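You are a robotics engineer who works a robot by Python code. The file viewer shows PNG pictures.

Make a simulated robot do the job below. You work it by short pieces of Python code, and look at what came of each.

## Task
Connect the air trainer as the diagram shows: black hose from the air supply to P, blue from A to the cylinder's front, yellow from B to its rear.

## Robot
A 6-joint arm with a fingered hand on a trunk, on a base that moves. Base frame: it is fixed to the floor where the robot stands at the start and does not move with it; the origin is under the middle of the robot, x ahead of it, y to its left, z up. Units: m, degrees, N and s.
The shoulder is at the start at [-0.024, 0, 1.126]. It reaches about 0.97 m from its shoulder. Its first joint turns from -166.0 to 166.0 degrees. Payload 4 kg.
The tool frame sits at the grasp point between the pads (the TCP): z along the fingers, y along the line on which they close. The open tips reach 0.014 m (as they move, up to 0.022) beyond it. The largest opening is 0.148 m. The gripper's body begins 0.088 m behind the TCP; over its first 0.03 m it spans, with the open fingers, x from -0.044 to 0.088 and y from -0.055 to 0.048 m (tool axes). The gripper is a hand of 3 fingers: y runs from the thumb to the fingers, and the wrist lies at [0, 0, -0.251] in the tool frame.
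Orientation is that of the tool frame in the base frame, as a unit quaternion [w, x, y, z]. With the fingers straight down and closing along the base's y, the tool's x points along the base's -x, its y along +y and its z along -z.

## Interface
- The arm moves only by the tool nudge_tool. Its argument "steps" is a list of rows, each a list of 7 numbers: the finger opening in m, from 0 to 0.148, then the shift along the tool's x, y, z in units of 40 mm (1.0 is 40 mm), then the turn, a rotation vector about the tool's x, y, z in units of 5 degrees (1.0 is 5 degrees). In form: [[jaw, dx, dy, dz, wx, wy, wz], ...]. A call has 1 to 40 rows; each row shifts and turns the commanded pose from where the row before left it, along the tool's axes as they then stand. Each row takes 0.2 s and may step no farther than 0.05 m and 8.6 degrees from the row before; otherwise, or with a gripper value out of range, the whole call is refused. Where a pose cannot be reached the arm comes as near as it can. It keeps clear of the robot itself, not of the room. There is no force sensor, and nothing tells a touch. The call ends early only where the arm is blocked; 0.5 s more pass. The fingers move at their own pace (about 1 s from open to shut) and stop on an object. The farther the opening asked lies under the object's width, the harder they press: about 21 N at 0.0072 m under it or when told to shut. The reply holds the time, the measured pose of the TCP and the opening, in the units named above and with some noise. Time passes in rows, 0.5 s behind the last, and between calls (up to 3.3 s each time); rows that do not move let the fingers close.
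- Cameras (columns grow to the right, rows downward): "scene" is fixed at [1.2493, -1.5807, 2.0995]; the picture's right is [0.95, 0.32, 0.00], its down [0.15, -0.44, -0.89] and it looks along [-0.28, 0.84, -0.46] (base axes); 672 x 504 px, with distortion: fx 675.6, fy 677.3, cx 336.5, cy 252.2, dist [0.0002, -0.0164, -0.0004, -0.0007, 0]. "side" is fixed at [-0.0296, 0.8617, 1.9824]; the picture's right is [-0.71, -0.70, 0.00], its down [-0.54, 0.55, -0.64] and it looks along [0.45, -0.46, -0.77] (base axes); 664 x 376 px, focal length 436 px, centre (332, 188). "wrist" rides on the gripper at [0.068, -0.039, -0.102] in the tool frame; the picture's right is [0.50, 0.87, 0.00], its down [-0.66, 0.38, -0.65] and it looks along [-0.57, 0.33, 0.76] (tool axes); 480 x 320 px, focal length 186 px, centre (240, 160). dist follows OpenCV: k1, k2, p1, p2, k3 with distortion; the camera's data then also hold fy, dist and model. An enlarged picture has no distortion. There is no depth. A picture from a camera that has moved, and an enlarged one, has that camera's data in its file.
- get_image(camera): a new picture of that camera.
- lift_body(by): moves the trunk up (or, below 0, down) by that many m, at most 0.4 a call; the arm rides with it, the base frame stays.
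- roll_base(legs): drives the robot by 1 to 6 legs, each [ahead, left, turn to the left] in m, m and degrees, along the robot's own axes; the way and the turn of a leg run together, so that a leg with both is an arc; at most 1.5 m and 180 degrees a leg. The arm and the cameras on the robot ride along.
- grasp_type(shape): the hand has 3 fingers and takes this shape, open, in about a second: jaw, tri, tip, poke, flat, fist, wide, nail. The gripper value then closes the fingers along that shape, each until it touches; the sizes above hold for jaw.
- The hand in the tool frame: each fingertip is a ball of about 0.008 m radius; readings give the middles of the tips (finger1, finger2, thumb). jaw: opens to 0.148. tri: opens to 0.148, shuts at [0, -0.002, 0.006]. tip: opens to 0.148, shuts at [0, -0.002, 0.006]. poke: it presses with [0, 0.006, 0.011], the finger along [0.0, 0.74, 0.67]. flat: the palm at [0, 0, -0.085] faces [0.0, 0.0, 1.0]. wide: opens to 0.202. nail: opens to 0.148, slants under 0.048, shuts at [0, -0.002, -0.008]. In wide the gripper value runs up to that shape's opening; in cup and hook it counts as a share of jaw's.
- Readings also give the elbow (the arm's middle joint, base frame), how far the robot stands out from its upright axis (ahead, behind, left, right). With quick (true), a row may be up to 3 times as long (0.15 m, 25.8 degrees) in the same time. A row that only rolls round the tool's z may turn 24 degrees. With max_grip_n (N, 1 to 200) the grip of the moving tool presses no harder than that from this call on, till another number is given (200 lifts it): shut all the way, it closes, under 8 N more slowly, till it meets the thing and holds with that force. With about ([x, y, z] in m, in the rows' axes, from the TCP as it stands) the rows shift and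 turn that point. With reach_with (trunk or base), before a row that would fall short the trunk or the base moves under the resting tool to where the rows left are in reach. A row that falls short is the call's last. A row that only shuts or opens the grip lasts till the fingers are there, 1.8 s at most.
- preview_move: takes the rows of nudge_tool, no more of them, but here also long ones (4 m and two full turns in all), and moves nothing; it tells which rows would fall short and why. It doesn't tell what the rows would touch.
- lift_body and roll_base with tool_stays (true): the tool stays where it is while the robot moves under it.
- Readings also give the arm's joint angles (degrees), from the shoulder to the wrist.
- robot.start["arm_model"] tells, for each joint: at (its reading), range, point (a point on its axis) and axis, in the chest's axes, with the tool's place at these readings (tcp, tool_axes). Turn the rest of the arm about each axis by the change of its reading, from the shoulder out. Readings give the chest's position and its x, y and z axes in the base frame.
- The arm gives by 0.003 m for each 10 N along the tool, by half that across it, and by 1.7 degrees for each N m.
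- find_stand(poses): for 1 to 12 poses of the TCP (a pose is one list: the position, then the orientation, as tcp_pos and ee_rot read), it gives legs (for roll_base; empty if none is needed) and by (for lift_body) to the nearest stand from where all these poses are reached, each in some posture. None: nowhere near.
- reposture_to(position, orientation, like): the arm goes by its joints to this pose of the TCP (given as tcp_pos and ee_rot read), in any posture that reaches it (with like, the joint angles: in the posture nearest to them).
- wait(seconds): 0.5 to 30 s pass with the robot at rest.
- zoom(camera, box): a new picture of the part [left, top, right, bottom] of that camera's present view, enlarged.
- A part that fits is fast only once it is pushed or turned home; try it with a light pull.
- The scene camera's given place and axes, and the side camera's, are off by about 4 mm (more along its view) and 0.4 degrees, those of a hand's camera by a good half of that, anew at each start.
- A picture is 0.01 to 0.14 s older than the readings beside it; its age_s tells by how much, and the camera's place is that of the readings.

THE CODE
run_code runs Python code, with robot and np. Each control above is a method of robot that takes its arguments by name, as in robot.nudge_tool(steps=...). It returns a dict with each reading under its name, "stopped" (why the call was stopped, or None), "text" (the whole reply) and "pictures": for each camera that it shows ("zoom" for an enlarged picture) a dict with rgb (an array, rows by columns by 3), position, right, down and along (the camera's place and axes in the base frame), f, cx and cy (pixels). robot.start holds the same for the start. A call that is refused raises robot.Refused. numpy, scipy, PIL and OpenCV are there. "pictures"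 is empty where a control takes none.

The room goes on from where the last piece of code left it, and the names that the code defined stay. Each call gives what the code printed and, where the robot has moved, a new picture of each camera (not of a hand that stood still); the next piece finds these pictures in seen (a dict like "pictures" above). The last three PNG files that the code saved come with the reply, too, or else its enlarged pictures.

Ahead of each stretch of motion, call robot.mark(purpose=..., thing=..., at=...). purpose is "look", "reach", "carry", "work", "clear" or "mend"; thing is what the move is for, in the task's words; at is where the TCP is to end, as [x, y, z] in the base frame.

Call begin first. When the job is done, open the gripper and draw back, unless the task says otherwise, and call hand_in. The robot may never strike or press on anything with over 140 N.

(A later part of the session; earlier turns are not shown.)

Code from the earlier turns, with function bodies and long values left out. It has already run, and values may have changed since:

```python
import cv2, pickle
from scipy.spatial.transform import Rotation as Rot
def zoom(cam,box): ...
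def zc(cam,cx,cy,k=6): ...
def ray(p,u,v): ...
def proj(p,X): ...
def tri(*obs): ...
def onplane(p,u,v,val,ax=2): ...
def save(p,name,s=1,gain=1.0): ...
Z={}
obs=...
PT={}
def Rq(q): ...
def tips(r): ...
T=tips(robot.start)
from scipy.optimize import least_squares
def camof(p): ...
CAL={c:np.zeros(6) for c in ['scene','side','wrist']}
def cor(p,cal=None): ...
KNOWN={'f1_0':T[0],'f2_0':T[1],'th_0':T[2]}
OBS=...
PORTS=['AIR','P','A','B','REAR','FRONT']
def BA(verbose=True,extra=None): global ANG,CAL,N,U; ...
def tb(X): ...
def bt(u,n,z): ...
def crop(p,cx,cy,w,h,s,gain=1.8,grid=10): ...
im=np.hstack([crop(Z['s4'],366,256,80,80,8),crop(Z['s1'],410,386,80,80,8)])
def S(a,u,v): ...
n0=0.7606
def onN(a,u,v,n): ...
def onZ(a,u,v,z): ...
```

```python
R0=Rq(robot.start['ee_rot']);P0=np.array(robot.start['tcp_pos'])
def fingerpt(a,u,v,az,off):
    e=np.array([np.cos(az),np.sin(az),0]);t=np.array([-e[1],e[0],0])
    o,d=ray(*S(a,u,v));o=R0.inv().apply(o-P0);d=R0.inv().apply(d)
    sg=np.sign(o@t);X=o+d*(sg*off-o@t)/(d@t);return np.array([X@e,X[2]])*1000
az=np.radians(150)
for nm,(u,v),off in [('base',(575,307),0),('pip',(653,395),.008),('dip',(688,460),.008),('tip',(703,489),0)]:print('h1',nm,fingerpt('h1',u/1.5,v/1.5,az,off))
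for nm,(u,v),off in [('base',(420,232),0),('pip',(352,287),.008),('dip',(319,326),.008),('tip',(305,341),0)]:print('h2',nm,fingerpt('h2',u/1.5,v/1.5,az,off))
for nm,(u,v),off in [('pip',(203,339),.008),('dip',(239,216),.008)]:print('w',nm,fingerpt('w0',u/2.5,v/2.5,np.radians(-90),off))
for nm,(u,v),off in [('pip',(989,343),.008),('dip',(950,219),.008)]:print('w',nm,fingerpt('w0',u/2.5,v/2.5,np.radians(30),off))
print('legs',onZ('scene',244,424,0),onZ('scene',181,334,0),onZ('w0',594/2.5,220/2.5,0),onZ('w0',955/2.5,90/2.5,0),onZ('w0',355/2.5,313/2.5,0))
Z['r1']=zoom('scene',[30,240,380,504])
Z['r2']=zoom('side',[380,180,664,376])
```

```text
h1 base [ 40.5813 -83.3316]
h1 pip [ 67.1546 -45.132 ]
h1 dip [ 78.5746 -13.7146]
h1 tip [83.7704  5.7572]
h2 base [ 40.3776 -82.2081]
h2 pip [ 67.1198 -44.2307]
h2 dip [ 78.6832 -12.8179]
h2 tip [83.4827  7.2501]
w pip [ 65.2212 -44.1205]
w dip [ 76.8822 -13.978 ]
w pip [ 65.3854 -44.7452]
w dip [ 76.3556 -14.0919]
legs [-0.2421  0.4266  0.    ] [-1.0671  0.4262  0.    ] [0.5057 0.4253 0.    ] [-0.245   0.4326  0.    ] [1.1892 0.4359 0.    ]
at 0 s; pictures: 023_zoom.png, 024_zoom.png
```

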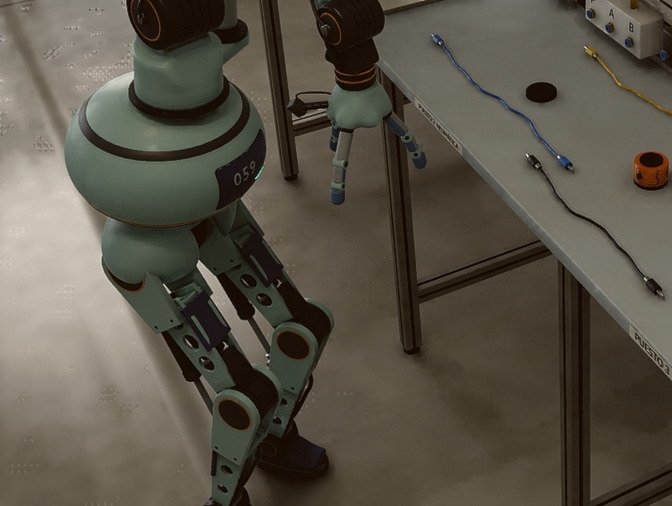

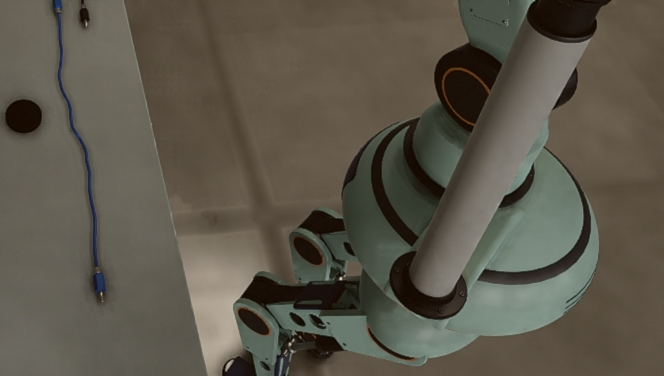

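```python
AM=robot.start['arm_model']
JI=[0,1,3,4,5,6]
AX=np.array(AM['axis']);PO=np.array(AM['point']);AT=np.array(AM['at']);RG=np.array(AM['range'])
def orth(M):
    a,_,b=np.linalg.svd(M);return a@b
TR0=orth(np.array(AM['tool_axes']).T)
def fk(q,chest,full=False):
    R=np.eye(3);t=np.zeros(3);pts=[]
    for i in range(7):
        pts.append(R@PO[i]+t)
        if i==2: continue
        Ri=Rot.from_rotvec(AX[i]/np.linalg.norm(AX[i])*np.radians(q[i]-AT[i])).as_matrix()
        t=t+R@(PO[i]-Ri@PO[i]);R=R@Ri
    cp,cR=chest
    p=cp+cR@(R@np.array(AM['tcp'])+t);Rt=cR@R@TR0
    if full: return p,Rt,[cp+cR@x for x in pts]
    return p,Rt
def chest_of(r): return np.array(r['chest position']),orth(np.array(r['chest axes']).T)
def ik(p,R,q0,chest):
    def f(x):
        q=np.zeros(7);q[JI]=x;a,b=fk(q,chest)
        return np.r_[(a-p)*5,Rot.from_matrix(b@R.T).as_rotvec()]
    s=least_squares(f,np.array(q0,float)[JI],method='lm');q=np.zeros(7);q[JI]=s.x
    return q,np.linalg.norm(s.fun)
CH0=chest_of(robot.start)
print(fk(robot.start['joint angles'],CH0))
K=np.array([0,0,1.])
TOP=np.array([np.cos(np.radians(30)),np.sin(np.radians(30)),0])   # finger1 direction in the tool
LAT=np.cross([0,0,1.],TOP)
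def hand(az,th,roll=0):
    # az: plug direction in table frame (deg from +u), th: tilt of tool from vertical
    f=np.cos(np.radians(az))*U+np.sin(np.radians(az))*N;t=np.radians(th)
    z=f*np.sin(t)-K*np.cos(t);top=f*np.cos(t)+K*np.sin(t)
    R=np.array([top,np.cross(z,top),z]).T@np.array([TOP,LAT,[0,0,1]])
    return Rot.from_rotvec(f*np.radians(roll)).as_matrix()@R
def chest_at(u,n,hd,dz=0):
    Rz=Rot.from_euler('z',hd,degrees=True).as_matrix()
    return bt(u,n,dz)+Rz@(CH0[0]-[0.0013,0.0054,0]),Rz@CH0[1]
poses={'k1':(0.345,0.451,0.872,180),'hi':(0.3,0.55,1.3,135),'hi2':(0.08,0.63,1.28,130),'AIR':(-0.153,0.75,0.924,90),'k2':(0.06,0.64,0.872,0),'P':(0.017,0.75,0.924,90),'b1':(-0.13,0.497,0.872,180),'A':(0.087,0.75,0.924,90),'b2':(0.38,0.495,0.872,0),'FRONT':(0.396,0.75,0.954,90),'B':(0.157,0.75,0.924,90),'y2':(0.22,0.47,0.872,0),'REAR':(0.276,0.75,0.954,90)}
for st in [(0.12,0.15,50),(0.12,0.10,50),(0.05,0.15,50)]:
    ch=chest_at(*st);print(st)
    for k,(u,n,z,az) in poses.items():
        q,e=ik(bt(u,n,z),hand(az,55),[0,10,0,110,(az-90),-50,57],ch);print('  ',k,np.round(q),round(e,4))
```

```text
(array([ 0.3839, -0.1383,  0.9871]), array([[-1.    , -0.0009, -0.    ],
       [-0.0009,  1.    , -0.0007],
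       [ 0.    , -0.0007, -1.    ]]))
(0.12, 0.15, 50)
   k1 [  51.   52.    0.   94. -145.  -82.   74.] 0.0
   hi [  53.    2.    0.   98. -120.  -90.  133.] 0.0
   hi2 [  15.  -10.    0.  112. -118.  -52.  152.] 0.0
   AIR [-33.  41.   0. 103.  56. -36.  27.] 0.0
   k2 [-27.  55.   0.  82. 129. -78.  29.] 0.0
   P [-15.  35.   0. 118.  22. -36.  49.] 0.0
   b1 [ -8.  39.   0. 127. -87. -53.  68.] 0.0
   A [ -5.  34.   0. 120.   8. -36.  56.] 0.0
   b2 [  7.  39.   0. 127.  87. -54.  52.] 0.0
   FRONT [ 32.  37.   0. 105. -58. -34.  96.] 0.0
   B [  4.  34.   0. 120.  -6. -36.  63.] 0.0
   y2 [-17.  39.   0. 129. 110. -59.  55.] 0.0
   REAR [ 19.  32.   0. 116. -33. -33.  79.] 0.0
(0.12, 0.1, 50)
   k1 [  47.   55.    0.   86. -142.  -85.   79.] 0.0
   hi [  48.    7.    0.   91. -119.  -86.  137.] 0.0
   hi2 [  13.   -3.    0.  103. -119.  -51.  155.] 0.0
   AIR [-31.  45.   0.  93.  60. -31.  20.] 0.0
   k2 [-25.  60.   0.  69. 129. -82.  22.] 0.0
   P [-13.  38.   0. 108.  23. -30.  45.] 0.0
   b1 [ -7.  41.   0. 117. -93. -54.  77.] 0.0
   A [ -5.  37.   0. 110.   8. -30.  55.] 0.0
   b2 [  6.  41.   0. 118.  93. -54.  43.] 0.0
   FRONT [ 30.  41.   0.  95. -62. -30. 104.] 0.0
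   B [  4.  37.   0. 110.  -7. -30.  64.] 0.0
   y2 [-15.  41.   0. 120. 112. -61.  48.] 0.0
   REAR [ 17.  36.   0. 106. -36. -28.  84.] 0.0
(0.05, 0.15, 50)
   k1 [  55.   58.    0.   79. -148.  -90.   76.] 0.0
   hi [  58.   11.    0.   87. -121.  -95.  132.] 0.0
   hi2 [  27.   -6.    0.  108. -117.  -62.  146.] 0.0
   AIR [-26.  38.   0. 110.  42. -36.  37.] 0.0
   k2 [-21.  51.   0.  90. 124. -72.  30.] 0.0
   P [ -5.  34.   0. 120.   8. -36.  56.] 0.0
   b1 [  3.  39.   0. 127. -97. -56.  68.] 0.0
   A [  4.  34.   0. 120.  -6. -36.  63.] 0.0
   b2 [ 17.  40.   0. 124.  79. -51.  50.] 0.0
   FRONT [ 39.  42.   0.  95. -71. -36. 107.] 0.0
   B [ 13.  34.   0. 118. -20. -36.  70.] 0.0
   y2 [ -7.  38.   0. 132.  98. -56.  57.] 0.0
   REAR [ 27.  34.   0. 110. -48. -34.  89.] 0.0
at 0 s; pictures: none, as the robot has not moved
```

```python
st=bt(0.15,0.14,0);d=st[:2]-np.array([0.0013,0.0054]);th=np.radians(50)
v=Rot.from_euler('z',-th/2).apply([d[0],d[1],0])[:2]/(np.sin(th/2)/(th/2))
print(v)
robot.mark(purpose='reach',thing='black hose',at=[float(x) for x in bt(0.29,0.52,0.988)])
r=robot.roll_base(legs=[[float(v[0]),float(v[1]),50.0]])
print(r['text']);print(tb(np.r_[r['robot x, y, heading'][:2],0]),tb(np.array(r['tcp_pos'])))
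LAST=r
```

```text
[ 0.1932 -0.0831]
t: 2.9
tcp_pos: [0.5603, 0.2109, 0.988]
ee_rot: [0.0, -0.419, 0.908, -0.001]
grip_width: 0.1481
shape: jaw
fingertips: [[0.0708, 0.0416, 0.0059], [-0.0709, 0.0414, 0.0059], [0.0005, -0.0817, 0.0063]]
joint angles: [19.4, 13.3, 0.0, 116.1, 3.6, 43.5, -111.9]
elbow: [0.3252, 0.083, 1.4646]
trunk travel left (down, up): [-0.275, 0.041]
robot x, y, heading: [0.2098, 0.0067, 49.7]
stands out: [0.468, 0.277, 0.338, 0.26]
chest position: [0.1719, -0.0337, 1.1293]
chest axes: [[0.6422, 0.7551, -0.132], [-0.7617, 0.6479, 0.0001], [0.0856, 0.1004, 0.9913]]
[0.1569 0.1394 0.    ] [0.2955 0.5207 0.988 ]
at 3 s; pictures: scene, wrist, side
```

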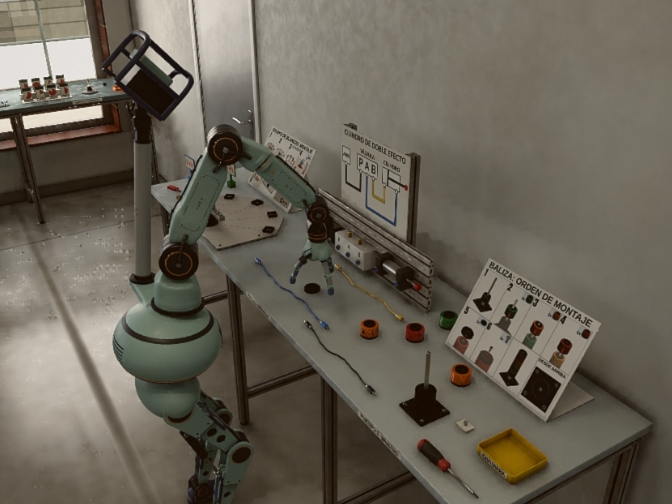

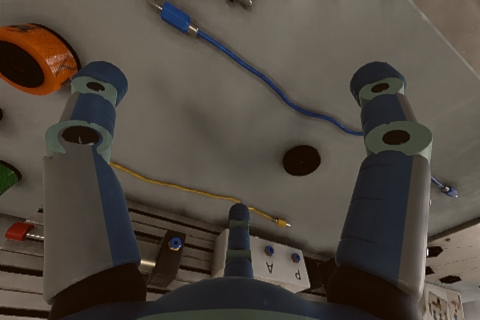

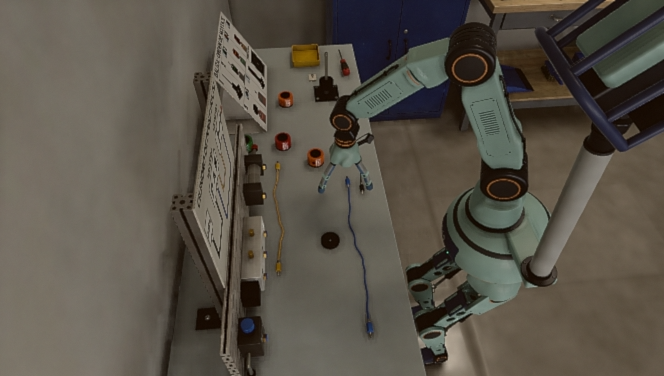

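```python
def zr(cam,cx,cy,k=6):
    W,H={'scene':(672,504),'side':(664,376),'wrist':(480,320)}[cam]
    w,h=W/k,H/k
    l=min(max(cx-w/2,0),W-w);t=min(max(cy-h/2,0),H-h)
    r=robot.zoom(camera=cam,box=[float(l),float(t),float(l+w),float(t+h)]);return r
def zat(cam,X,k=6):
    base=seen['wrist'] if cam=='wrist' else Z[cam]
    if cam=='wrist': base=robot.get_image(camera='wrist')['pictures']['wrist']
    uv=proj(cor(base),X);return zc(cam,uv[0],uv[1],k)
r=zr('wrist',280,250);print(r.keys());print(r['text'])
T1=tips(LAST)
Z['h3']=zat('scene',T1.mean(0));Z['h4']=zat('side',T1.mean(0))
Z['w4']=zat('wrist',(PT['P']+PT['A']+PT['y1tip'])/3,5);Z['w5']=zat('wrist',PT['REAR'],6);Z['w6']=zat('wrist',(PT['b2tip']+PT['b2back'])/2,5);Z['w7']=zat('wrist',(PT['b1tip']+PT['b1back'])/2,6)
def mk(key,pts,s=2,gain=1.8):
    p=Z[key] if isinstance(key,str) else key
    H,W=p['rgb'].shape[:2]
    b=crop(p,W//2,H//2,W,H,s,gain,grid=20)
    for X in pts:
        uv=proj(cor(p),X);x,y=((uv+0.5)*s).astype(int)
        cv2.drawMarker(b,(int(x),int(y)),(255,0,0),cv2.MARKER_CROSS,9,1)
    return b
def cat(ims,ax=1):
    if ax==1:
        h=max(i.shape[0] for i in ims);return np.hstack([np.pad(i,((0,h-i.shape[0]),(0,0),(0,0))) for i in ims])
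    w=max(i.shape[1] for i in ims);return np.vstack([np.pad(i,((0,0),(0,w-i.shape[1]),(0,0))) for i in ims])
save(mk('h3',T1),'a.png');save(mk('h4',T1),'b.png')
allp=[PT[k] for k in PT if k[-2]!='_']
save(cat([cat([mk('w4',allp),mk('w5',allp)]),cat([mk('w6',allp),mk('w7',allp)])],0),'c.png')
for k in ['h3','h4']: print(k,[proj(cor(Z[k]),X) for X in T1])
for k,ns in {'w4':['P','A','y1tip'],'w5':['REAR'],'w6':['b2tip','b2back'],'w7':['b1tip','b1back']}.items(): print(k,[(n,proj(cor(Z[k]),PT[n])) for n in ns])
```

```text
dict_keys(['stopped', 'text', '5.99 times; it has an f, cx and cy of its own', 'pictures'])
5.99 times; it has an f, cx and cy of its own
Traceback (most recent call last):
  File "code15", line 28, in <module>
    allp=[PT[k] for k in PT if k[-2]!='_']
                               ~^^^^
IndexError: string index out of range
at 3 s; pictures: a.png, b.png
```

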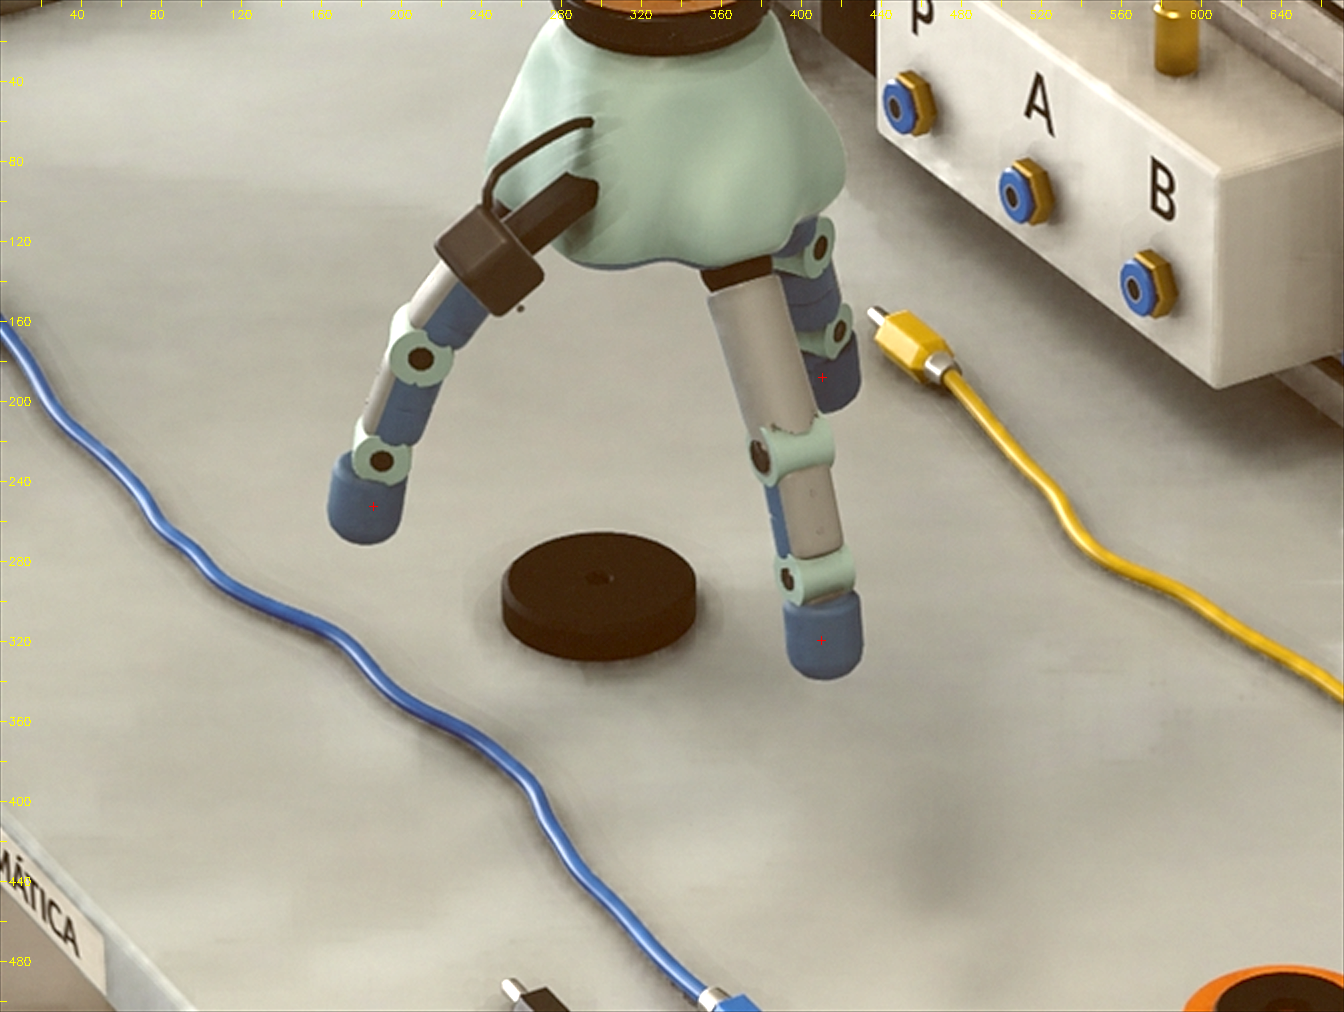

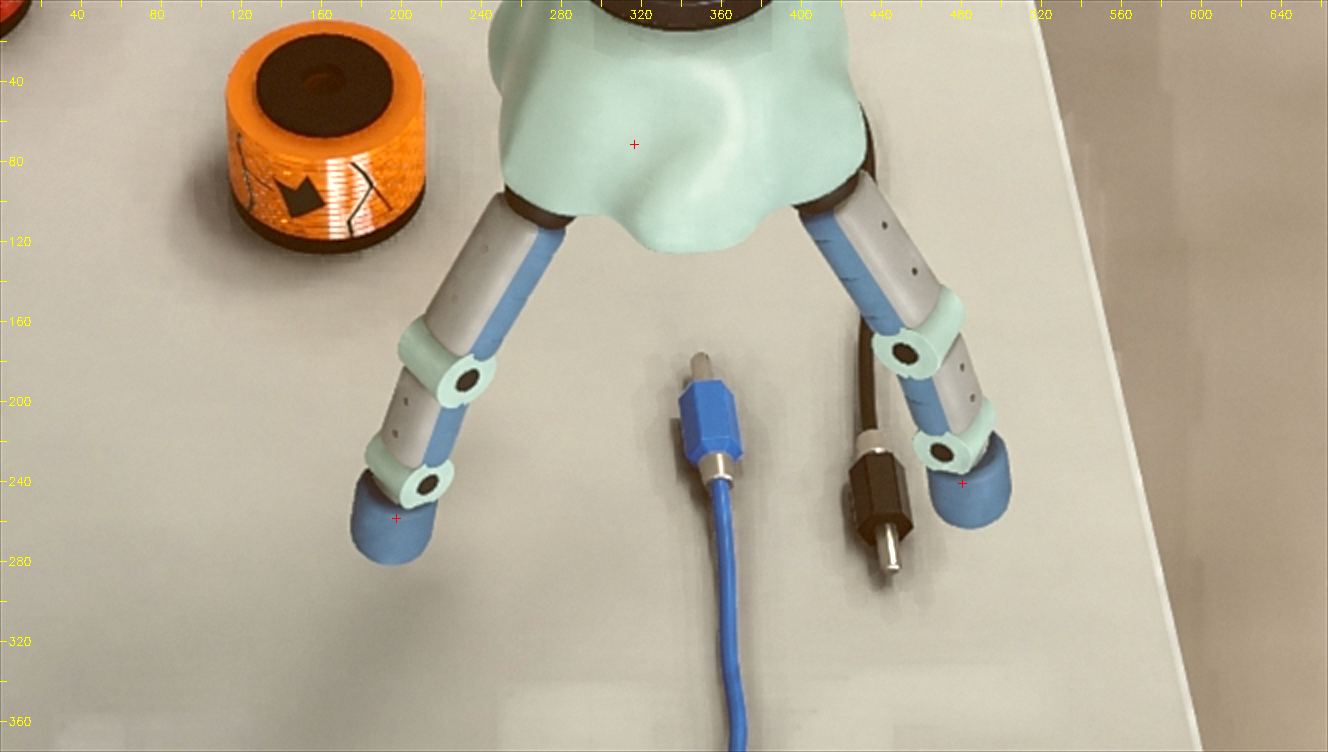

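```python
allp=[PT[k] for k in PT if not k.endswith('_0')]
save(cat([cat([mk('w4',allp),mk('w5',allp)]),cat([mk('w6',allp),mk('w7',allp)])],0),'c.png')
for k,ns in {'w4':['P','A','y1tip'],'w5':['REAR'],'w6':['b2tip','b2back'],'w7':['b1tip','b1back']}.items(): print(k,[(n,proj(cor(Z[k]),PT[n])) for n in ns])
# noise of readings
a=[robot.get_image(camera='wrist')['pictures']['wrist'] for i in range(4)]
for p in a: print(p['position'],p['along'],p['right'])
```

```text
w4 [('P', array([295.0309, 225.5473])), ('A', array([162.2546, 190.1636])), ('y1tip', array([258.3499,  69.0021]))]
w5 [('REAR', array([240.1386, 159.8717]))]
w6 [('b2tip', array([108.0671, -14.5667])), ('b2back', array([362.3258, 144.3522]))]
w7 [('b1tip', array([335.9361, 184.6481])), ('b1back', array([252.8632, 133.8213]))]
[0.546  0.1354 1.089 ] [ 0.1179  0.6436 -0.7563] [-0.9835  0.1812  0.0009]
[0.546  0.1354 1.089 ] [ 0.1179  0.6436 -0.7563] [-0.9835  0.1812  0.0009]
[0.546  0.1354 1.089 ] [ 0.1179  0.6436 -0.7563] [-0.9835  0.1812  0.0009]
[0.546  0.1354 1.089 ] [ 0.1179  0.6436 -0.7563] [-0.9835  0.1812  0.0009]
at 3 s; pictures: c.png
```

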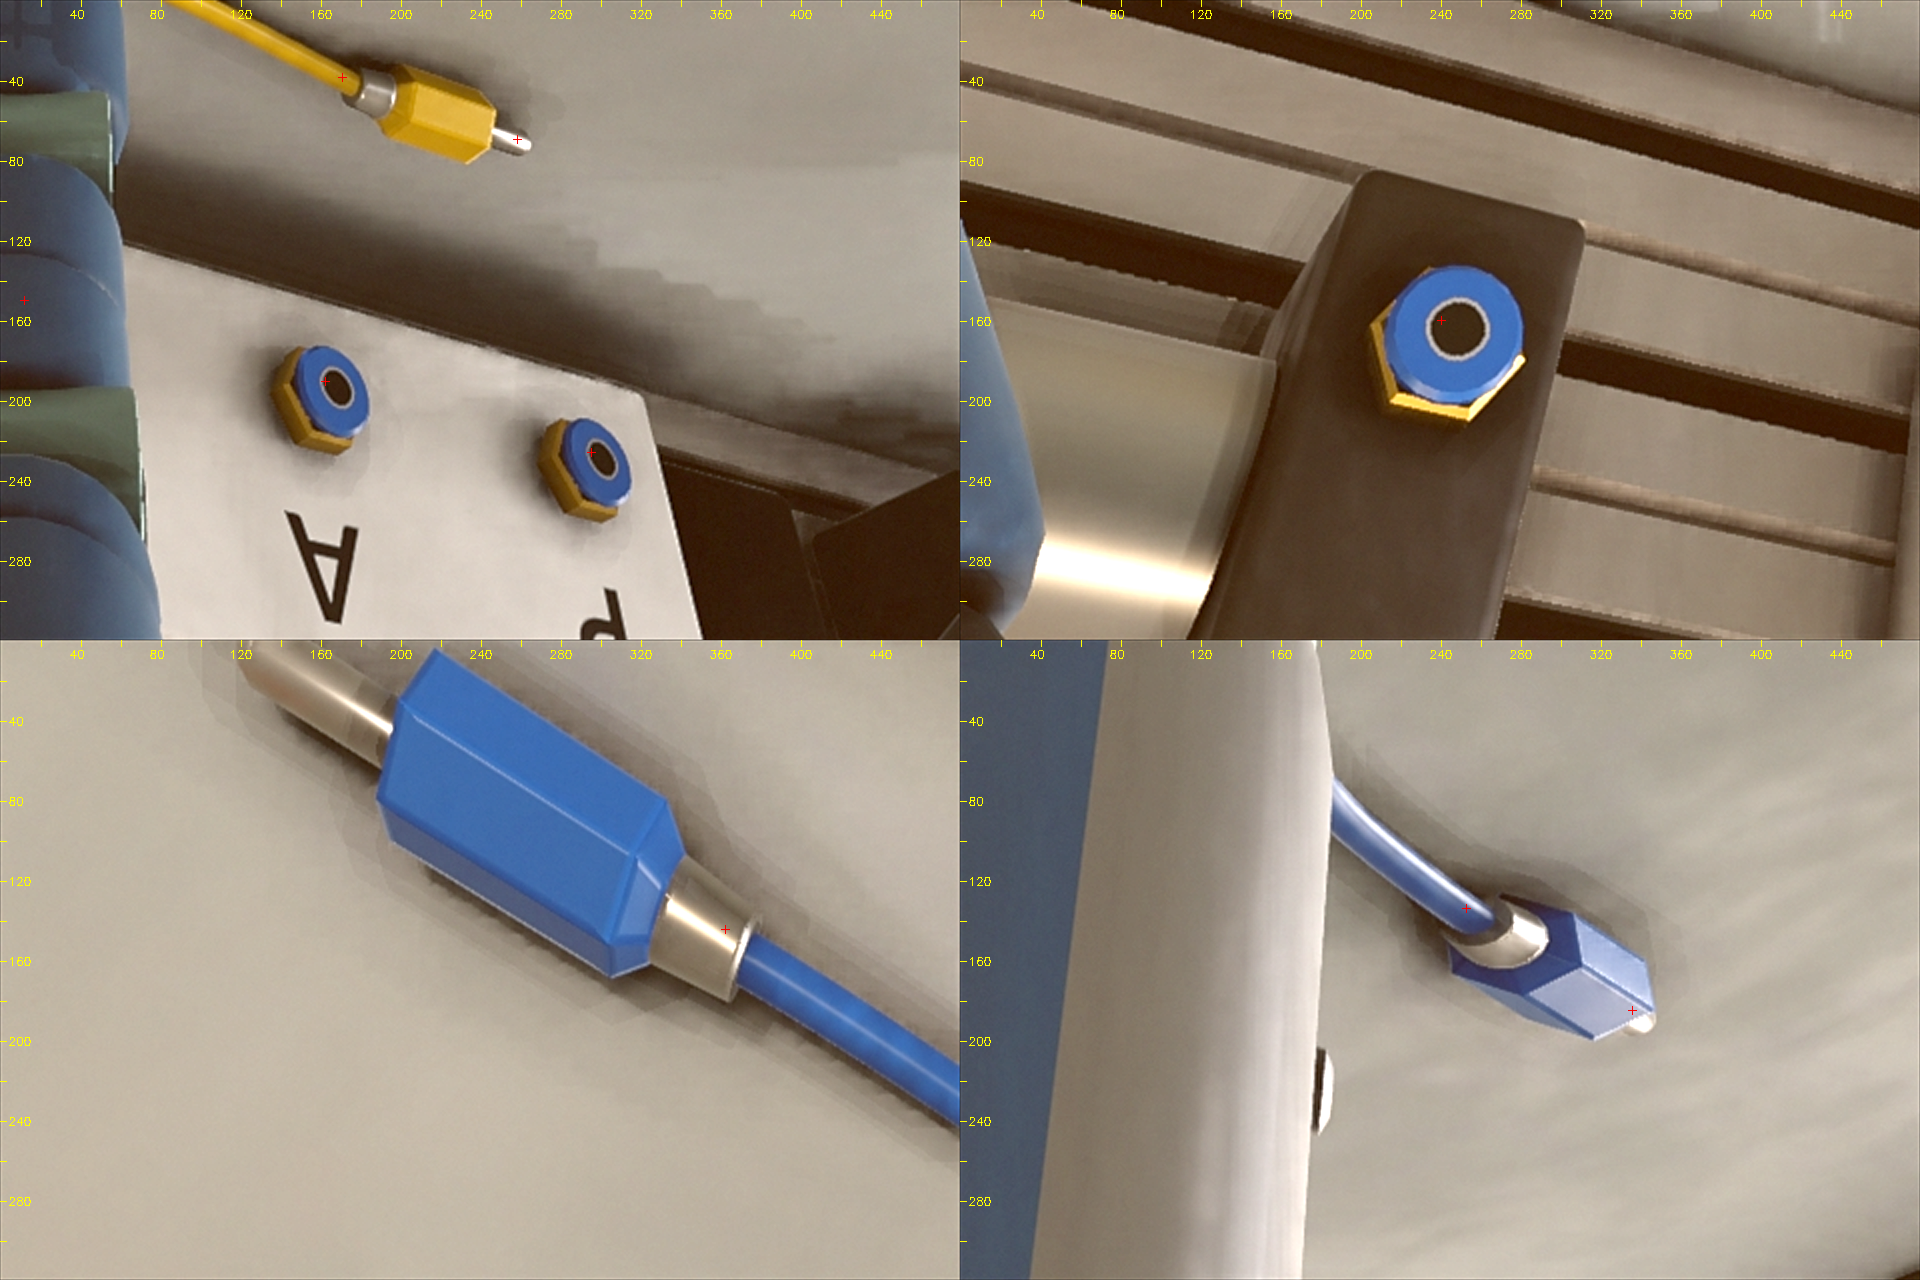

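```python
def blob(p,u,v,rad=12,thr=None):
    # centre of dark blob near u,v
    g=p['rgb'].astype(np.float32).sum(2);s=4
    x0,y0=int(u)-rad,int(v)-rad
    M=np.array([[s,0,-(x0-0.5)*s-0.5],[0,s,-(y0-0.5)*s-0.5]],float)
    b=cv2.warpAffine(g,M,((2*rad+1)*s,)*2,flags=cv2.INTER_CUBIC,borderMode=cv2.BORDER_REPLICATE)
    cx,cy=int((u-x0+0.5)*s),int((v-y0+0.5)*s)
    c0=np.median(b[cy-3:cy+4,cx-3:cx+4])
    if thr is None: thr=c0+0.4*(np.percentile(b,80)-c0)
    n,l=cv2.connectedComponents((b<thr).astype(np.uint8),connectivity=4);m=l==l[cy,cx]
    ys,xs=np.nonzero(m)
    return (xs.mean()+0.5)/s-0.5+x0,(ys.mean()+0.5)/s-0.5+y0,m.sum()/s/s
Z['w8']=zc('wrist',88,110,4);Z['w9']=zc('wrist',388,112,4)
def z2z(a,b,u,v):
    o,d=ray(Z[a],u,v);return proj(Z[b],o+d)
W1=robot.get_image(camera='wrist')['pictures']['wrist'];Z['W1']=W1
HUB=[]
for a,f,j,u,v in [('w8',2,0,203/2.5,339/2.5),('w8',2,1,239/2.5,216/2.5),('w9',0,0,989/2.5,343/2.5),('w9',0,1,950/2.5,219/2.5)]:
    uv=z2z('W1',a,u,v);b=blob(Z[a],*uv,rad=85 if j==0 else 50);print(a,uv,b);HUB.append((a,1,f,j,b[0],b[1],3))
for a,f,j,u,v in [('h3',0,0,421,359),('h3',0,1,381.5,461),('h3',2,0,760,457),('h3',2,1,787.5,579),('h3',1,0,821,247),('h3',1,1,840,331),('h4',1,0,467,380),('h4',1,1,428,485),('h4',0,0,905,353),('h4',0,1,942,452)]:
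    b=blob(Z[a],u/2,v/2,rad=9);print(a,u/2,v/2,b);HUB.append((a,1,f,j,u/2-0.5,v/2-0.5,0.7))
for a,f,j,u,v in [('h1',1,0,653,395),('h1',1,1,688,460),('h1',2,0,416,497),('h1',2,1,405,585),('h1',0,0,367,340),('h1',0,1,360,396),('h2',1,0,352,287),('h2',1,1,319,326),('h2',0,0,524,390),('h2',0,1,521,448)]:
    b=blob(Z[a],u/1.5,v/1.5,rad=7);print(a,u/1.5,v/1.5,b);HUB.append((a,0,f,j,u/1.5-0.3,v/1.5-0.3,0.8))
for n,a,u,v,rad in [('P','w4',301,228,16),('A','w4',168,193,16),('REAR','w5',249,164,22),('AIR','s1',154,197,8),('P','s1',286,297,8),('A','s1',344,341,8),('B','s1',405,388,8),('REAR','s2',307,218,8),('FRONT','s2',427,306,8),('P','w2',397,143,12),('A','w2',268,156,12)]:
    print(n,a,blob(Z[a],u,v,rad))
```

```text
w8 [212.8891 262.3957] (np.float64(211.4014624904102), np.float64(260.06792361853), np.float64(8716.9375))
w8 [270.486  65.654] (np.float64(269.4625438430183), np.float64(65.52897984011122), np.float64(1977.9375))
w9 [270.3068 260.791 ] (np.float64(272.0295930966986), np.float64(261.5039703087481), np.float64(5491.9375))
w9 [207.908   62.4454] (np.float64(207.84562357508165), np.float64(62.54325589993222), np.float64(2028.625))
h3 210.5 179.5 (np.float64(210.05598889476468), np.float64(179.03774457958752), np.float64(118.1875))
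h3 190.75 230.5 (np.float64(190.45827984595635), np.float64(230.1639922978177), np.float64(97.375))
h3 380.0 228.5 (np.float64(379.6128109452736), np.float64(228.4092039800995), np.float64(125.625))
h3 393.75 289.5 (np.float64(393.17557471264365), np.float64(289.32126436781607), np.float64(54.375))
h3 410.5 123.5 (np.float64(409.80449951876807), np.float64(123.51118864292589), np.float64(64.9375))
h3 420.0 165.5 (np.float64(419.401284348865), np.float64(165.26030465949822), np.float64(52.3125))
h4 233.5 190.0 (np.float64(233.3693298969072), np.float64(189.8308419243986), np.float64(90.9375))
h4 214.0 242.5 (np.float64(213.49438687392055), np.float64(241.98747841105353), np.float64(72.375))
h4 452.5 176.5 (np.float64(452.03517316017314), np.float64(176.44488249845392), np.float64(101.0625))
h4 471.0 226.0 (np.float64(470.38645038167937), np.float64(225.92461832061068), np.float64(81.875))
h1 435.3333333333333 263.3333333333333 (np.float64(434.6083021223471), np.float64(263.1373283395755), np.float64(100.125))
h1 458.6666666666667 306.6666666666667 (np.float64(457.9725609756098), np.float64(306.8153582317073), np.float64(82.0))
h1 277.3333333333333 331.3333333333333 (np.float64(276.57741477272725), np.float64(331.25923295454544), np.float64(110.0))
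h1 270.0 390.0 (np.float64(269.22005061867264), np.float64(389.36515748031496), np.float64(55.5625))
h1 244.66666666666666 226.66666666666666 (np.float64(243.96930379746834), np.float64(226.03164556962025), np.float64(49.375))
h1 240.0 264.0 (np.float64(239.81555118110236), np.float64(263.4080708661417), np.float64(39.6875))
h2 234.66666666666666 191.33333333333334 (np.float64(234.95231213872833), np.float64(191.58453757225433), np.float64(43.25))
h2 212.66666666666666 217.33333333333334 (np.float64(213.00680112570356), np.float64(217.62875234521576), np.float64(33.3125))
h2 349.3333333333333 260.0 (np.float64(349.326871657754), np.float64(259.5305258467023), np.float64(35.0625))
h2 347.3333333333333 298.6666666666667 (np.float64(347.0400110375276), np.float64(298.87831125827813), np.float64(28.3125))
P w4 (np.float64(300.67075371549896), np.float64(229.08508492569), np.float64(147.1875))
A w4 (np.float64(168.2123120300752), np.float64(193.428007518797), np.float64(166.25))
REAR w5 (np.float64(248.47775947281713), np.float64(164.0340668392563), np.float64(531.125))
AIR s1 (np.float64(153.31400966183574), np.float64(197.37077294685992), np.float64(25.875))
P s1 (np.float64(285.6219931271478), np.float64(297.67525773195877), np.float64(36.375))
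A s1 (np.float64(343.99122073578593), np.float64(341.8871237458194), np.float64(37.375))
B s1 (np.float64(404.89650537634407), np.float64(388.08160522273425), np.float64(40.6875))
REAR s2 (np.float64(306.71706798866853), np.float64(217.6377478753541), np.float64(44.125))
FRONT s2 (np.float64(427.17665036674816), np.float64(307.0), np.float64(51.125))
P w2 (np.float64(396.5082211289487), np.float64(142.1562014500259), np.float64(120.6875))
A w2 (np.float64(267.87852907961604), np.float64(154.6737012987013), np.float64(110.6875))
at 3 s; pictures: 042_zoom.png, 043_zoom.png
```

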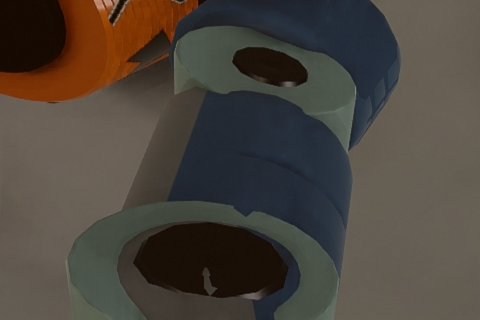

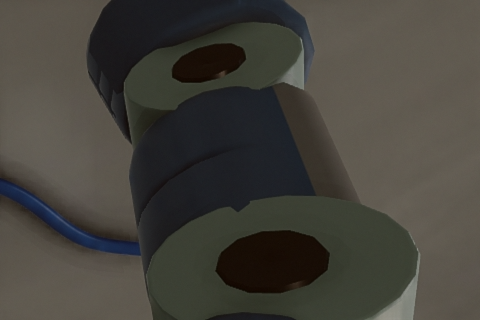

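```python
POSES=[robot.start,LAST]
PICPOSE={'w0':0,'w1':0,'w2':0,'w3':0,'w4':1,'w5':1,'w6':1,'w7':1,'w8':1,'w9':1,'W1':1}
OBS=[o for o in OBS if not o[0].endswith('_0') and not (o[0] in PORTS and o[1] in('s1','s2','w2'))]
OBS+=[('P','w4',300.7,229.1,.7),('A','w4',168.2,193.4,.7),('REAR','w5',248.5,164.0,.7),('AIR','s1',153.3,197.4,.6),('P','s1',285.6,297.7,.6),('A','s1',344,341.9,.6),('B','s1',404.9,388.1,.6),('REAR','s2',306.7,217.6,.6),('FRONT','s2',427.2,307,.6),('P','w2',396.5,142.2,.7),('A','w2',267.9,154.7,.7),
 ('y1tip','w4',264,73,2),('b1tip','w7',343,191,3),('b2back','w6',373,158,4),('y1back','w4',177,44,3),('b1back','w7',262,142,4)]
FAZ=np.radians([30,150,-90])
HP=np.array([.066,-.0445,.077,-.014,.009,.009,.010,.009])
def BA2(verbose=True):
    global CAL,HP,U,N,ANG,DPOSE
    names=sorted({o[0] for o in OBS})
    for n in names:
        if n not in PT: PT[n]=tri(*[(cor(Z[a]),u,v) for m,a,u,v,s in OBS if m==n])[0]
    cams=['scene','side','wrist'];npz=len(POSES)
    x0=np.concatenate([CAL[c] for c in cams]+[HP,np.zeros(6*npz)]+[PT[n] for n in names]);o1=26+6*npz
    PP=[(np.array(r['tcp_pos']),Rq(r['ee_rot']).as_matrix()) for r in POSES]
    def unpack(x):
        return {c:x[6*i:6*i+6] for i,c in enumerate(cams)},x[18:26],x[26:o1].reshape(-1,6),{n:x[o1+3*i:o1+3+3*i] for i,n in enumerate(names)}
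    def f(x):
        cal,hp,dp,pt=unpack(x);r=[];cc={}
        dR=[Rot.from_rotvec(d[:3]).as_matrix() for d in dp]
        def C(a):
            if a not in cc:
                q=cor(Z[a],cal)
                if a in PICPOSE:
                    i=PICPOSE[a];q['position']=PP[i][0]+dp[i][3:]+dR[i]@(q['position']-PP[i][0])
                    for k in('right','down','along'):q[k]=dR[i]@q[k]
                cc[a]=q
            return cc[a]
        for n,a,u,v,s in OBS: r+=list((proj(C(a),pt[n])-[u,v])/s)
        for a,i,fi,j,u,v,s in HUB:
            e=np.array([np.cos(FAZ[fi]),np.sin(FAZ[fi]),0]);t=np.array([-e[1],e[0],0])
            p,R=PP[i][0]+dp[i][3:],dR[i]@PP[i][1]
            c=e*hp[2*j]+K*hp[2*j+1];sg=np.sign((R.T@(C(a)['position']-p)-c)@t)
            X=p+R@(c+sg*t*hp[4+j+(2 if fi==2 else 0)])
            r+=list((proj(C(a),X)-[u,v])/(s*(3 if a in PICPOSE else 1)))
        for c in cams:
            k=0.6 if c=='wrist' else 1
            r+=list(cal[c][:3]/np.radians(0.4*k))+list(cal[c][3:]/(np.array([.004,.004,.006])*k))
        for d in dp: r+=list(d[:3]/np.radians(0.1))+list(d[3:]/0.0004)
        r+=list((hp-[.066,-.0445,.077,-.014,.009,.009,.010,.009])/np.array([2,2,2,1,2,2,2,2])/0.001)
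        d=pt['FRONT']-pt['AIR'];nn=np.array([-d[1],d[0],0]);nn/=np.linalg.norm(nn)
        for n in ['P','A','B','REAR']: r.append((pt[n]-pt['AIR'])@nn/0.0002)
        for n in ['AIR','A','B']: r.append((pt[n][2]-pt['P'][2])/0.0001)
        r.append((pt['REAR'][2]-pt['FRONT'][2])/0.0001)
        zs=np.array([pt[k+'back'][2] for k in ['y1','y2','b1','b2','k1','k2']]);r+=list((zs-zs.mean())/0.0008)
        return np.array(r)
    s=least_squares(f,x0,x_scale=0.01,loss='soft_l1',f_scale=2)
    CAL,HP,DPOSE,pt=unpack(s.x);PT.update(pt)
    if verbose:
        for c in cams: print(c,np.degrees(CAL[c][:3]),CAL[c][3:]*1000)
        print('HP',HP*1000);print(np.degrees(DPOSE[:,:3]),DPOSE[:,3:]*1000)
        rr=s.fun[:2*(len(OBS)+len(HUB))].reshape(-1,2);print('rms',np.sqrt((rr**2).mean()))
        for o,e in zip(OBS+HUB,rr):
            if np.linalg.norm(e)>2: print('  big',o,e)
    d=PT['FRONT']-PT['AIR'];ANG=np.arctan2(d[1],d[0]);U=np.array([np.cos(ANG),np.sin(ANG),0]);N=np.array([-U[1],U[0],0])
BA2();print(np.degrees(ANG))
for k in PT:
    if k in PORTS or k[2:] in('tip','back'): print(k,tb(PT[k]))
```

```text
scene [-0.0572 -0.5262 -0.107 ] [-3.8656  1.7923 -1.8346]
side [ 0.0341  0.0739 -0.168 ] [-0.0557  0.1652 -1.7322]
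wrist [ 0.1445 -0.1076 -0.1551] [ 0.7436 -0.87    2.7018]
HP [ 66.7283 -45.9369  78.3646 -13.9596   8.9767   8.3794   9.4604   8.0374]
[[ 0.087  -0.0474  0.0398]
 [-0.0824 -0.0117 -0.0612]] [[ 0.163  -0.0047  0.2048]
 [-0.1293  0.0254 -0.1972]]
rms 0.4565547230226035
-39.828289509158125
AIR [-0.1538  0.7607  0.9172]
P [0.0162 0.7607 0.9172]
A [0.0864 0.7607 0.9172]
B [0.1567 0.7607 0.9172]
REAR [0.2768 0.7607 0.9473]
FRONT [0.3968 0.7607 0.9473]
y1tip [0.0451 0.7344 0.8651]
y1back [0.094  0.7335 0.8652]
y2tip [0.4989 0.7307 0.8628]
y2back [0.4489 0.7303 0.8655]
b1tip [-0.1581  0.4974  0.8657]
b1back [-0.1094  0.4977  0.8657]
b2tip [0.4057 0.4955 0.8635]
b2back [0.3571 0.4952 0.8653]
k1tip [0.3216 0.4518 0.8649]
k1back [0.3706 0.4503 0.8651]
k2tip [0.7554 0.4423 0.8644]
k2back [0.7055 0.4424 0.8653]
at 3 s; pictures: none, as the robot has not moved
```

```python
TH=55
ZT=0.8580
def quat(R):
    x,y,z,w=Rot.from_matrix(R).as_quat();return [float(w),float(x),float(y),float(z)]
def dirv(az): return np.cos(np.radians(az))*U+np.sin(np.radians(az))*N
PINCH=-0.0093*TOP+0.006*K     # pinch centre in the tool frame
def tcp_for(pinch,R): return pinch-R@PINCH
Rk=hand(178.3,TH)
gk=bt(0.3506,0.4509,ZT+0.008)
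pre=tcp_for(gk,Rk)+K*0.10-dirv(178.3)*0.02
ch=chest_of(LAST)
q1,e=ik(pre,Rk,[51,45,0,94,-145,-82,74],ch);print(q1,e)
q0=np.array(LAST['joint angles'])
tp=np.array(LAST['fingertips']+[[0.085,-0.049,-0.10]])
for s in np.linspace(0,1,11):
    p,R,pts=fk(q0+(q1-q0)*s,ch,True);print(round(s,1),tb(p),'low',((R@tp.T).T+p)[:,2].min().round(3),'wrist',tb(pts[5]))
```

```text
[  51.5528   39.6948    0.       96.7313 -144.4555  -89.5522   79.8711] 1.1076255134906107e-15
0.0 [0.2956 0.5218 0.9872] low 0.981 wrist [0.2955 0.5218 1.2379]
0.1 [0.3786 0.5627 0.9864] low 0.959 wrist [0.3226 0.5247 1.2278]
0.2 [0.4403 0.6074 0.9981] low 0.953 wrist [0.3504 0.5254 1.2173]
0.3 [0.476  0.6505 1.0131] low 0.958 wrist [0.3788 0.5238 1.2063]
0.4 [0.4857 0.6848 1.0233] low 0.969 wrist [0.4075 0.5197 1.195 ]
0.5 [0.4739 0.703  1.0238] low 0.978 wrist [0.4364 0.5133 1.1834]
0.6 [0.4482 0.6987 1.014 ] low 0.972 wrist [0.4653 0.5044 1.1714]
0.7 [0.4174 0.6686 0.9974] low 0.94 wrist [0.4938 0.493  1.1592]
0.8 [0.3901 0.6132 0.9807] low 0.915 wrist [0.5218 0.4792 1.1466]
0.9 [0.3731 0.5375 0.9717] low 0.912 wrist [0.5491 0.4629 1.1338]
1.0 [0.3702 0.4503 0.9771] low 0.94 wrist [0.5755 0.4443 1.1208]
at 3 s; pictures: none, as the robot has not moved
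```

```python
for az,th,pos in [(130,45,(0.33,0.49,1.0)),(110,45,(0.33,0.49,1.0)),(150,40,(0.33,0.48,1.0)),(120,55,(0.34,0.48,1.0)),(140,55,(0.34,0.48,1.0))]:
    R=hand(az,th);p1=bt(*pos)
    q1,e=ik(p1,R,[30,30,0,125,-100,-40,74],ch)
    dev=0;low=9;nmax=0
    pa=fk(q0,ch)[0]
    for s in np.linspace(0,1,21):
        p,Rr,pts=fk(q0+(q1-q0)*s,ch,True);dev=max(dev,np.linalg.norm(p-(pa+(p1-pa)*s)));P_=(Rr@tp.T).T+p;low=min(low,P_[:,2].min());nmax=max(nmax,(P_@N).max())
    print(az,th,np.round(q1),'dev',round(dev,3),'low',round(low,3),'nmax',round(nmax,3))
```

```text
130 45 [  51.   17.    0.  129. -113.  -57.   96.] dev 0.177 low 0.945 nmax 0.645
110 45 [ 49.  11.   0. 140. -93. -47.  95.] dev 0.145 low 0.941 nmax 0.609
150 40 [  48.   20.    0.  119. -130.  -64.   96.] dev 0.204 low 0.952 nmax 0.691
120 55 [ 57.  20.   0. 135. -99. -62.  84.] dev 0.17 low 0.923 nmax 0.62
140 55 [  56.   26.    0.  122. -117.  -71.   87.] dev 0.201 low 0.93 nmax 0.668
at 3 s; pictures: none, as the robot has not moved
```

```python
from scipy.interpolate import PchipInterpolator, CubicSpline
from scipy.spatial.transform import Slerp, RotationSpline
def meas(r): return np.array(r['tcp_pos']),Rq(r['ee_rot']).as_matrix()
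def plan(wps,jaw=None,v=0.20,w=32,n=None,start=None,ease=True):
    # wps: list of (pos,R); returns list of (p,R,jaw)
    p0,R0_=start or CMD
    P=np.array([p0]+[x[0] for x in wps]);Rs=Rot.from_matrix([R0_]+[x[1] for x in wps])
    dt=np.maximum(np.maximum(np.linalg.norm(np.diff(P,axis=0),axis=1)/v,np.degrees((Rs[:-1].inv()*Rs[1:]).magnitude())/w),1e-4)
    t=np.r_[0,np.cumsum(dt)]
    Pt=np.array([tb(x) for x in P])
    fp=PchipInterpolator(t,Pt) if len(P)>2 else (lambda s:Pt[0]+(Pt[1]-Pt[0])*s/t[-1])
    rv=(Rs*Rs[0].inv()).as_rotvec()
    fr=PchipInterpolator(t,rv) if len(P)>2 else (lambda s:rv[1]*s/t[-1])
    m=n or max(2,int(np.ceil(t[-1]/0.2))+(2 if ease else 0))
    while True:
        vel=np.ones(m)
        if ease and m>=5: vel[0]=vel[-1]=0.3;vel[1]=vel[-2]=0.7
        elif ease and m>=3: vel[0]=vel[-1]=0.5
        s=np.cumsum(vel)/vel.sum()*t[-1];s[-1]=t[-1]
        out=[(bt(*fp(x)),(Rot.from_rotvec(fr(x))*Rs[0]).as_matrix()) for x in s]
        pp=[(p0,R0_)]+out
        if all(np.linalg.norm(a[0]-b[0])<0.049 and np.degrees(Rot.from_matrix(a[1].T@b[1]).magnitude())<8.4 for a,b in zip(pp,pp[1:])): break
        m+=1
    j1=JAW if jaw is None else jaw
    js=JAW+(j1-JAW)*np.minimum(1,(np.arange(m)+1)/max(1,m*0.7))
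    return [(a,b,float(j)) for (a,b),j in zip(out,js)]
def rows_of(path):
    p,R=CMD;rows=[]
    for a,b,j in path:
        rows.append([float(j)]+[float(x) for x in R.T@(a-p)/0.04]+[float(x) for x in np.degrees(Rot.from_matrix(R.T@b).as_rotvec())/5]);p,R=a,b
    return rows
def check(path,show=4):
    q=np.array(LAST['joint angles']);ch=chest_of(LAST);Q=[]
    for a,b,j in path:
        q,e=ik(a,b,q,ch);Q.append(q.copy())
        if e>1e-3 or np.any(q<RG[:,0]-1e-6) or np.any(q>RG[:,1]+1e-6): print('PROBLEM',tb(a),np.round(q),e)
    Q=np.array(Q)
    print(len(path),'rows; max joint step',np.abs(np.diff(np.vstack([LAST['joint angles'],Q]),axis=0)).max(0).round(0),'min|j6|',np.abs(Q[:,5]).min().round(0),'end',Q[-1].round(0))
    return Q
def report(r):
    p,R=meas(r)
    print('t',r['t'],'stopped',r['stopped'],'tcp',tb(p)*1000,'err mm',tb(p-CMD[0])*1000,'err deg',tb(np.degrees(Rot.from_matrix(R@CMD[1].T).as_rotvec())).round(2))
    ft=np.array(r['fingertips']);print(' grip',r['grip_width'],'tips(top,lat,z)',(ft@np.array([TOP,LAT,K]).T*1000).round(1).tolist(),'q',r['joint angles'])
def run(path,**kw):
    global CMD,JAW,LAST
    for i in range(0,len(path),40):
        part=path[i:i+40]
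        r=robot.nudge_tool(steps=rows_of(part),**kw);LAST=r
        CMD=(part[-1][0],part[-1][1]);JAW=part[-1][2]
        if r['stopped']: print(r['text']);report(r);CMD=meas(r);return r
    report(r);return r
def mark(purpose,thing,at): robot.mark(purpose=purpose,thing=thing,at=[float(x) for x in at])
R=hand(130,45);p1=bt(0.33,0.49,1.0)
q1,e=ik(p1,R,[30,30,0,125,-100,-40,74],ch)
mark('reach','black hose',tcp_for(gk,Rk))
r=robot.reposture_to(position=[float(x) for x in p1],orientation=quat(R),like=[float(x) for x in q1]);LAST=r
CMD=(p1,R);JAW=0.148
report(r);print(r['text'])
if not r['stopped'] and abs(r['joint angles'][5]-q1[5])<10:
    path=plan([(tcp_for(gk,Rk)+K*0.075+U*0.004,hand(165,53)),(tcp_for(gk,Rk)+K*0.03+U*0.003,Rk)],jaw=0.032)
    check(path);run(path)
```

```text
t 7.1 stopped None tcp [330.9859 490.1156 999.5   ] err mm [ 0.9859  0.1156 -0.5   ] err deg [-0.18  0.01 -0.07]
 grip 0.1481 tips(top,lat,z) [[82.1, 0.6, 5.9], [-40.7, 71.3, 5.9], [-40.4, -71.0, 6.3]] q [50.9, 17.0, 0.0, 128.6, -112.9, -57.1, 96.1]
t: 7.1
tcp_pos: [0.5681, 0.1644, 0.9995]
ee_rot: [-0.192, 0.462, 0.801, 0.33]
grip_width: 0.1481
shape: jaw
fingertips: [[0.0708, 0.0416, 0.0059], [-0.0709, 0.0414, 0.0059], [0.0005, -0.0817, 0.0063]]
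joint angles: [50.9, 17.0, 0.0, 128.6, -112.9, -57.1, 96.1]
elbow: [0.3664, 0.0215, 1.4564]
trunk travel left (down, up): [-0.275, 0.041]
robot x, y, heading: [0.21, 0.0068, 49.7]
stands out: [0.415, 0.277, 0.338, 0.352]
chest position: [0.1719, -0.0337, 1.1293]
chest axes: [[0.642, 0.7553, -0.1319], [-0.7619, 0.6476, 0.0001], [0.0855, 0.1004, 0.9913]]
10 rows; max joint step [2. 4. 0. 4. 4. 4. 3.] min|j6| 59.0 end [  50.   46.    0.   99. -143.  -82.   76.]
t 9.6 stopped None tcp [352.7168 450.1639 906.9   ] err mm [-0.4641 -0.7485 -0.1596] err deg [-0.23  0.12  0.26]
 grip 0.0366 tips(top,lat,z) [[20.6, -0.5, 3.6], [-10.6, 17.6, 4.6], [-12.6, -21.7, 5.1]] q [49.5, 46.6, 0.0, 98.1, -142.8, -82.3, 76.0]
at 10 s; pictures: scene, wrist, side
```

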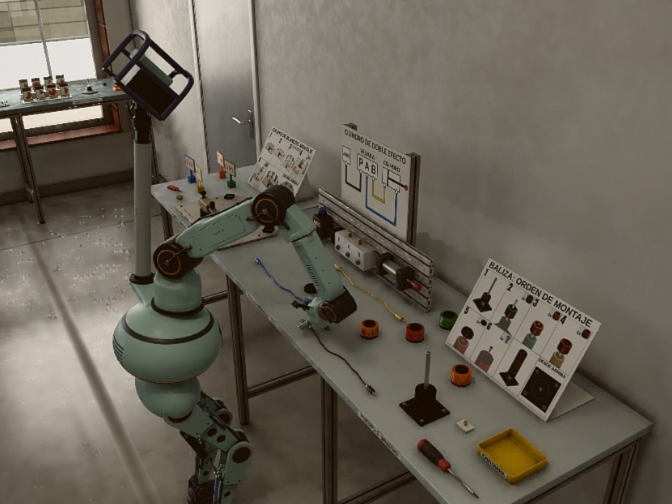

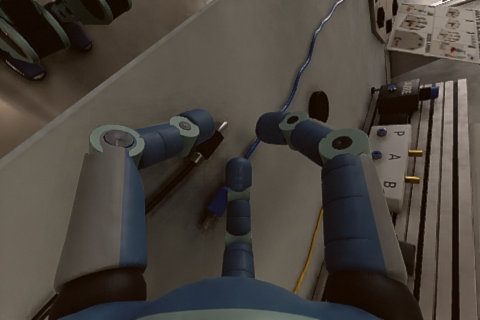

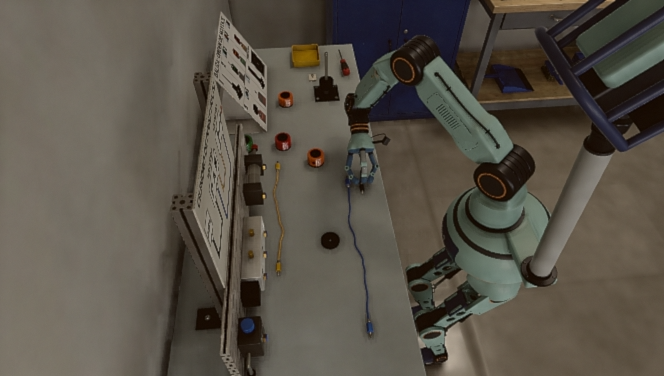

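```python
T2=tips(LAST);print([tb(x) for x in T2])
kp=[PT['k1tip'],PT['k1back']]
Z['a1']=zat('scene',T2.mean(0));Z['a2']=zat('side',T2.mean(0));Z['a3']=zc('wrist',225,150,3)
save(mk('a1',list(T2)+kp),'a.png');save(mk('a2',list(T2)+kp),'b.png');save(mk('a3',list(T2)+kp,3),'c.png')
print(LAST['fingertips'])
```

```text
[array([0.338 , 0.4501, 0.9218]), array([0.3555, 0.4676, 0.8955]), array([0.3552, 0.4284, 0.8937])]
[[0.0181, 0.0099, 0.0036], [-0.018, 0.0099, 0.0046], [-0.0001, -0.0251, 0.0051]]
at 10 s; pictures: a.png, b.png, c.png
```

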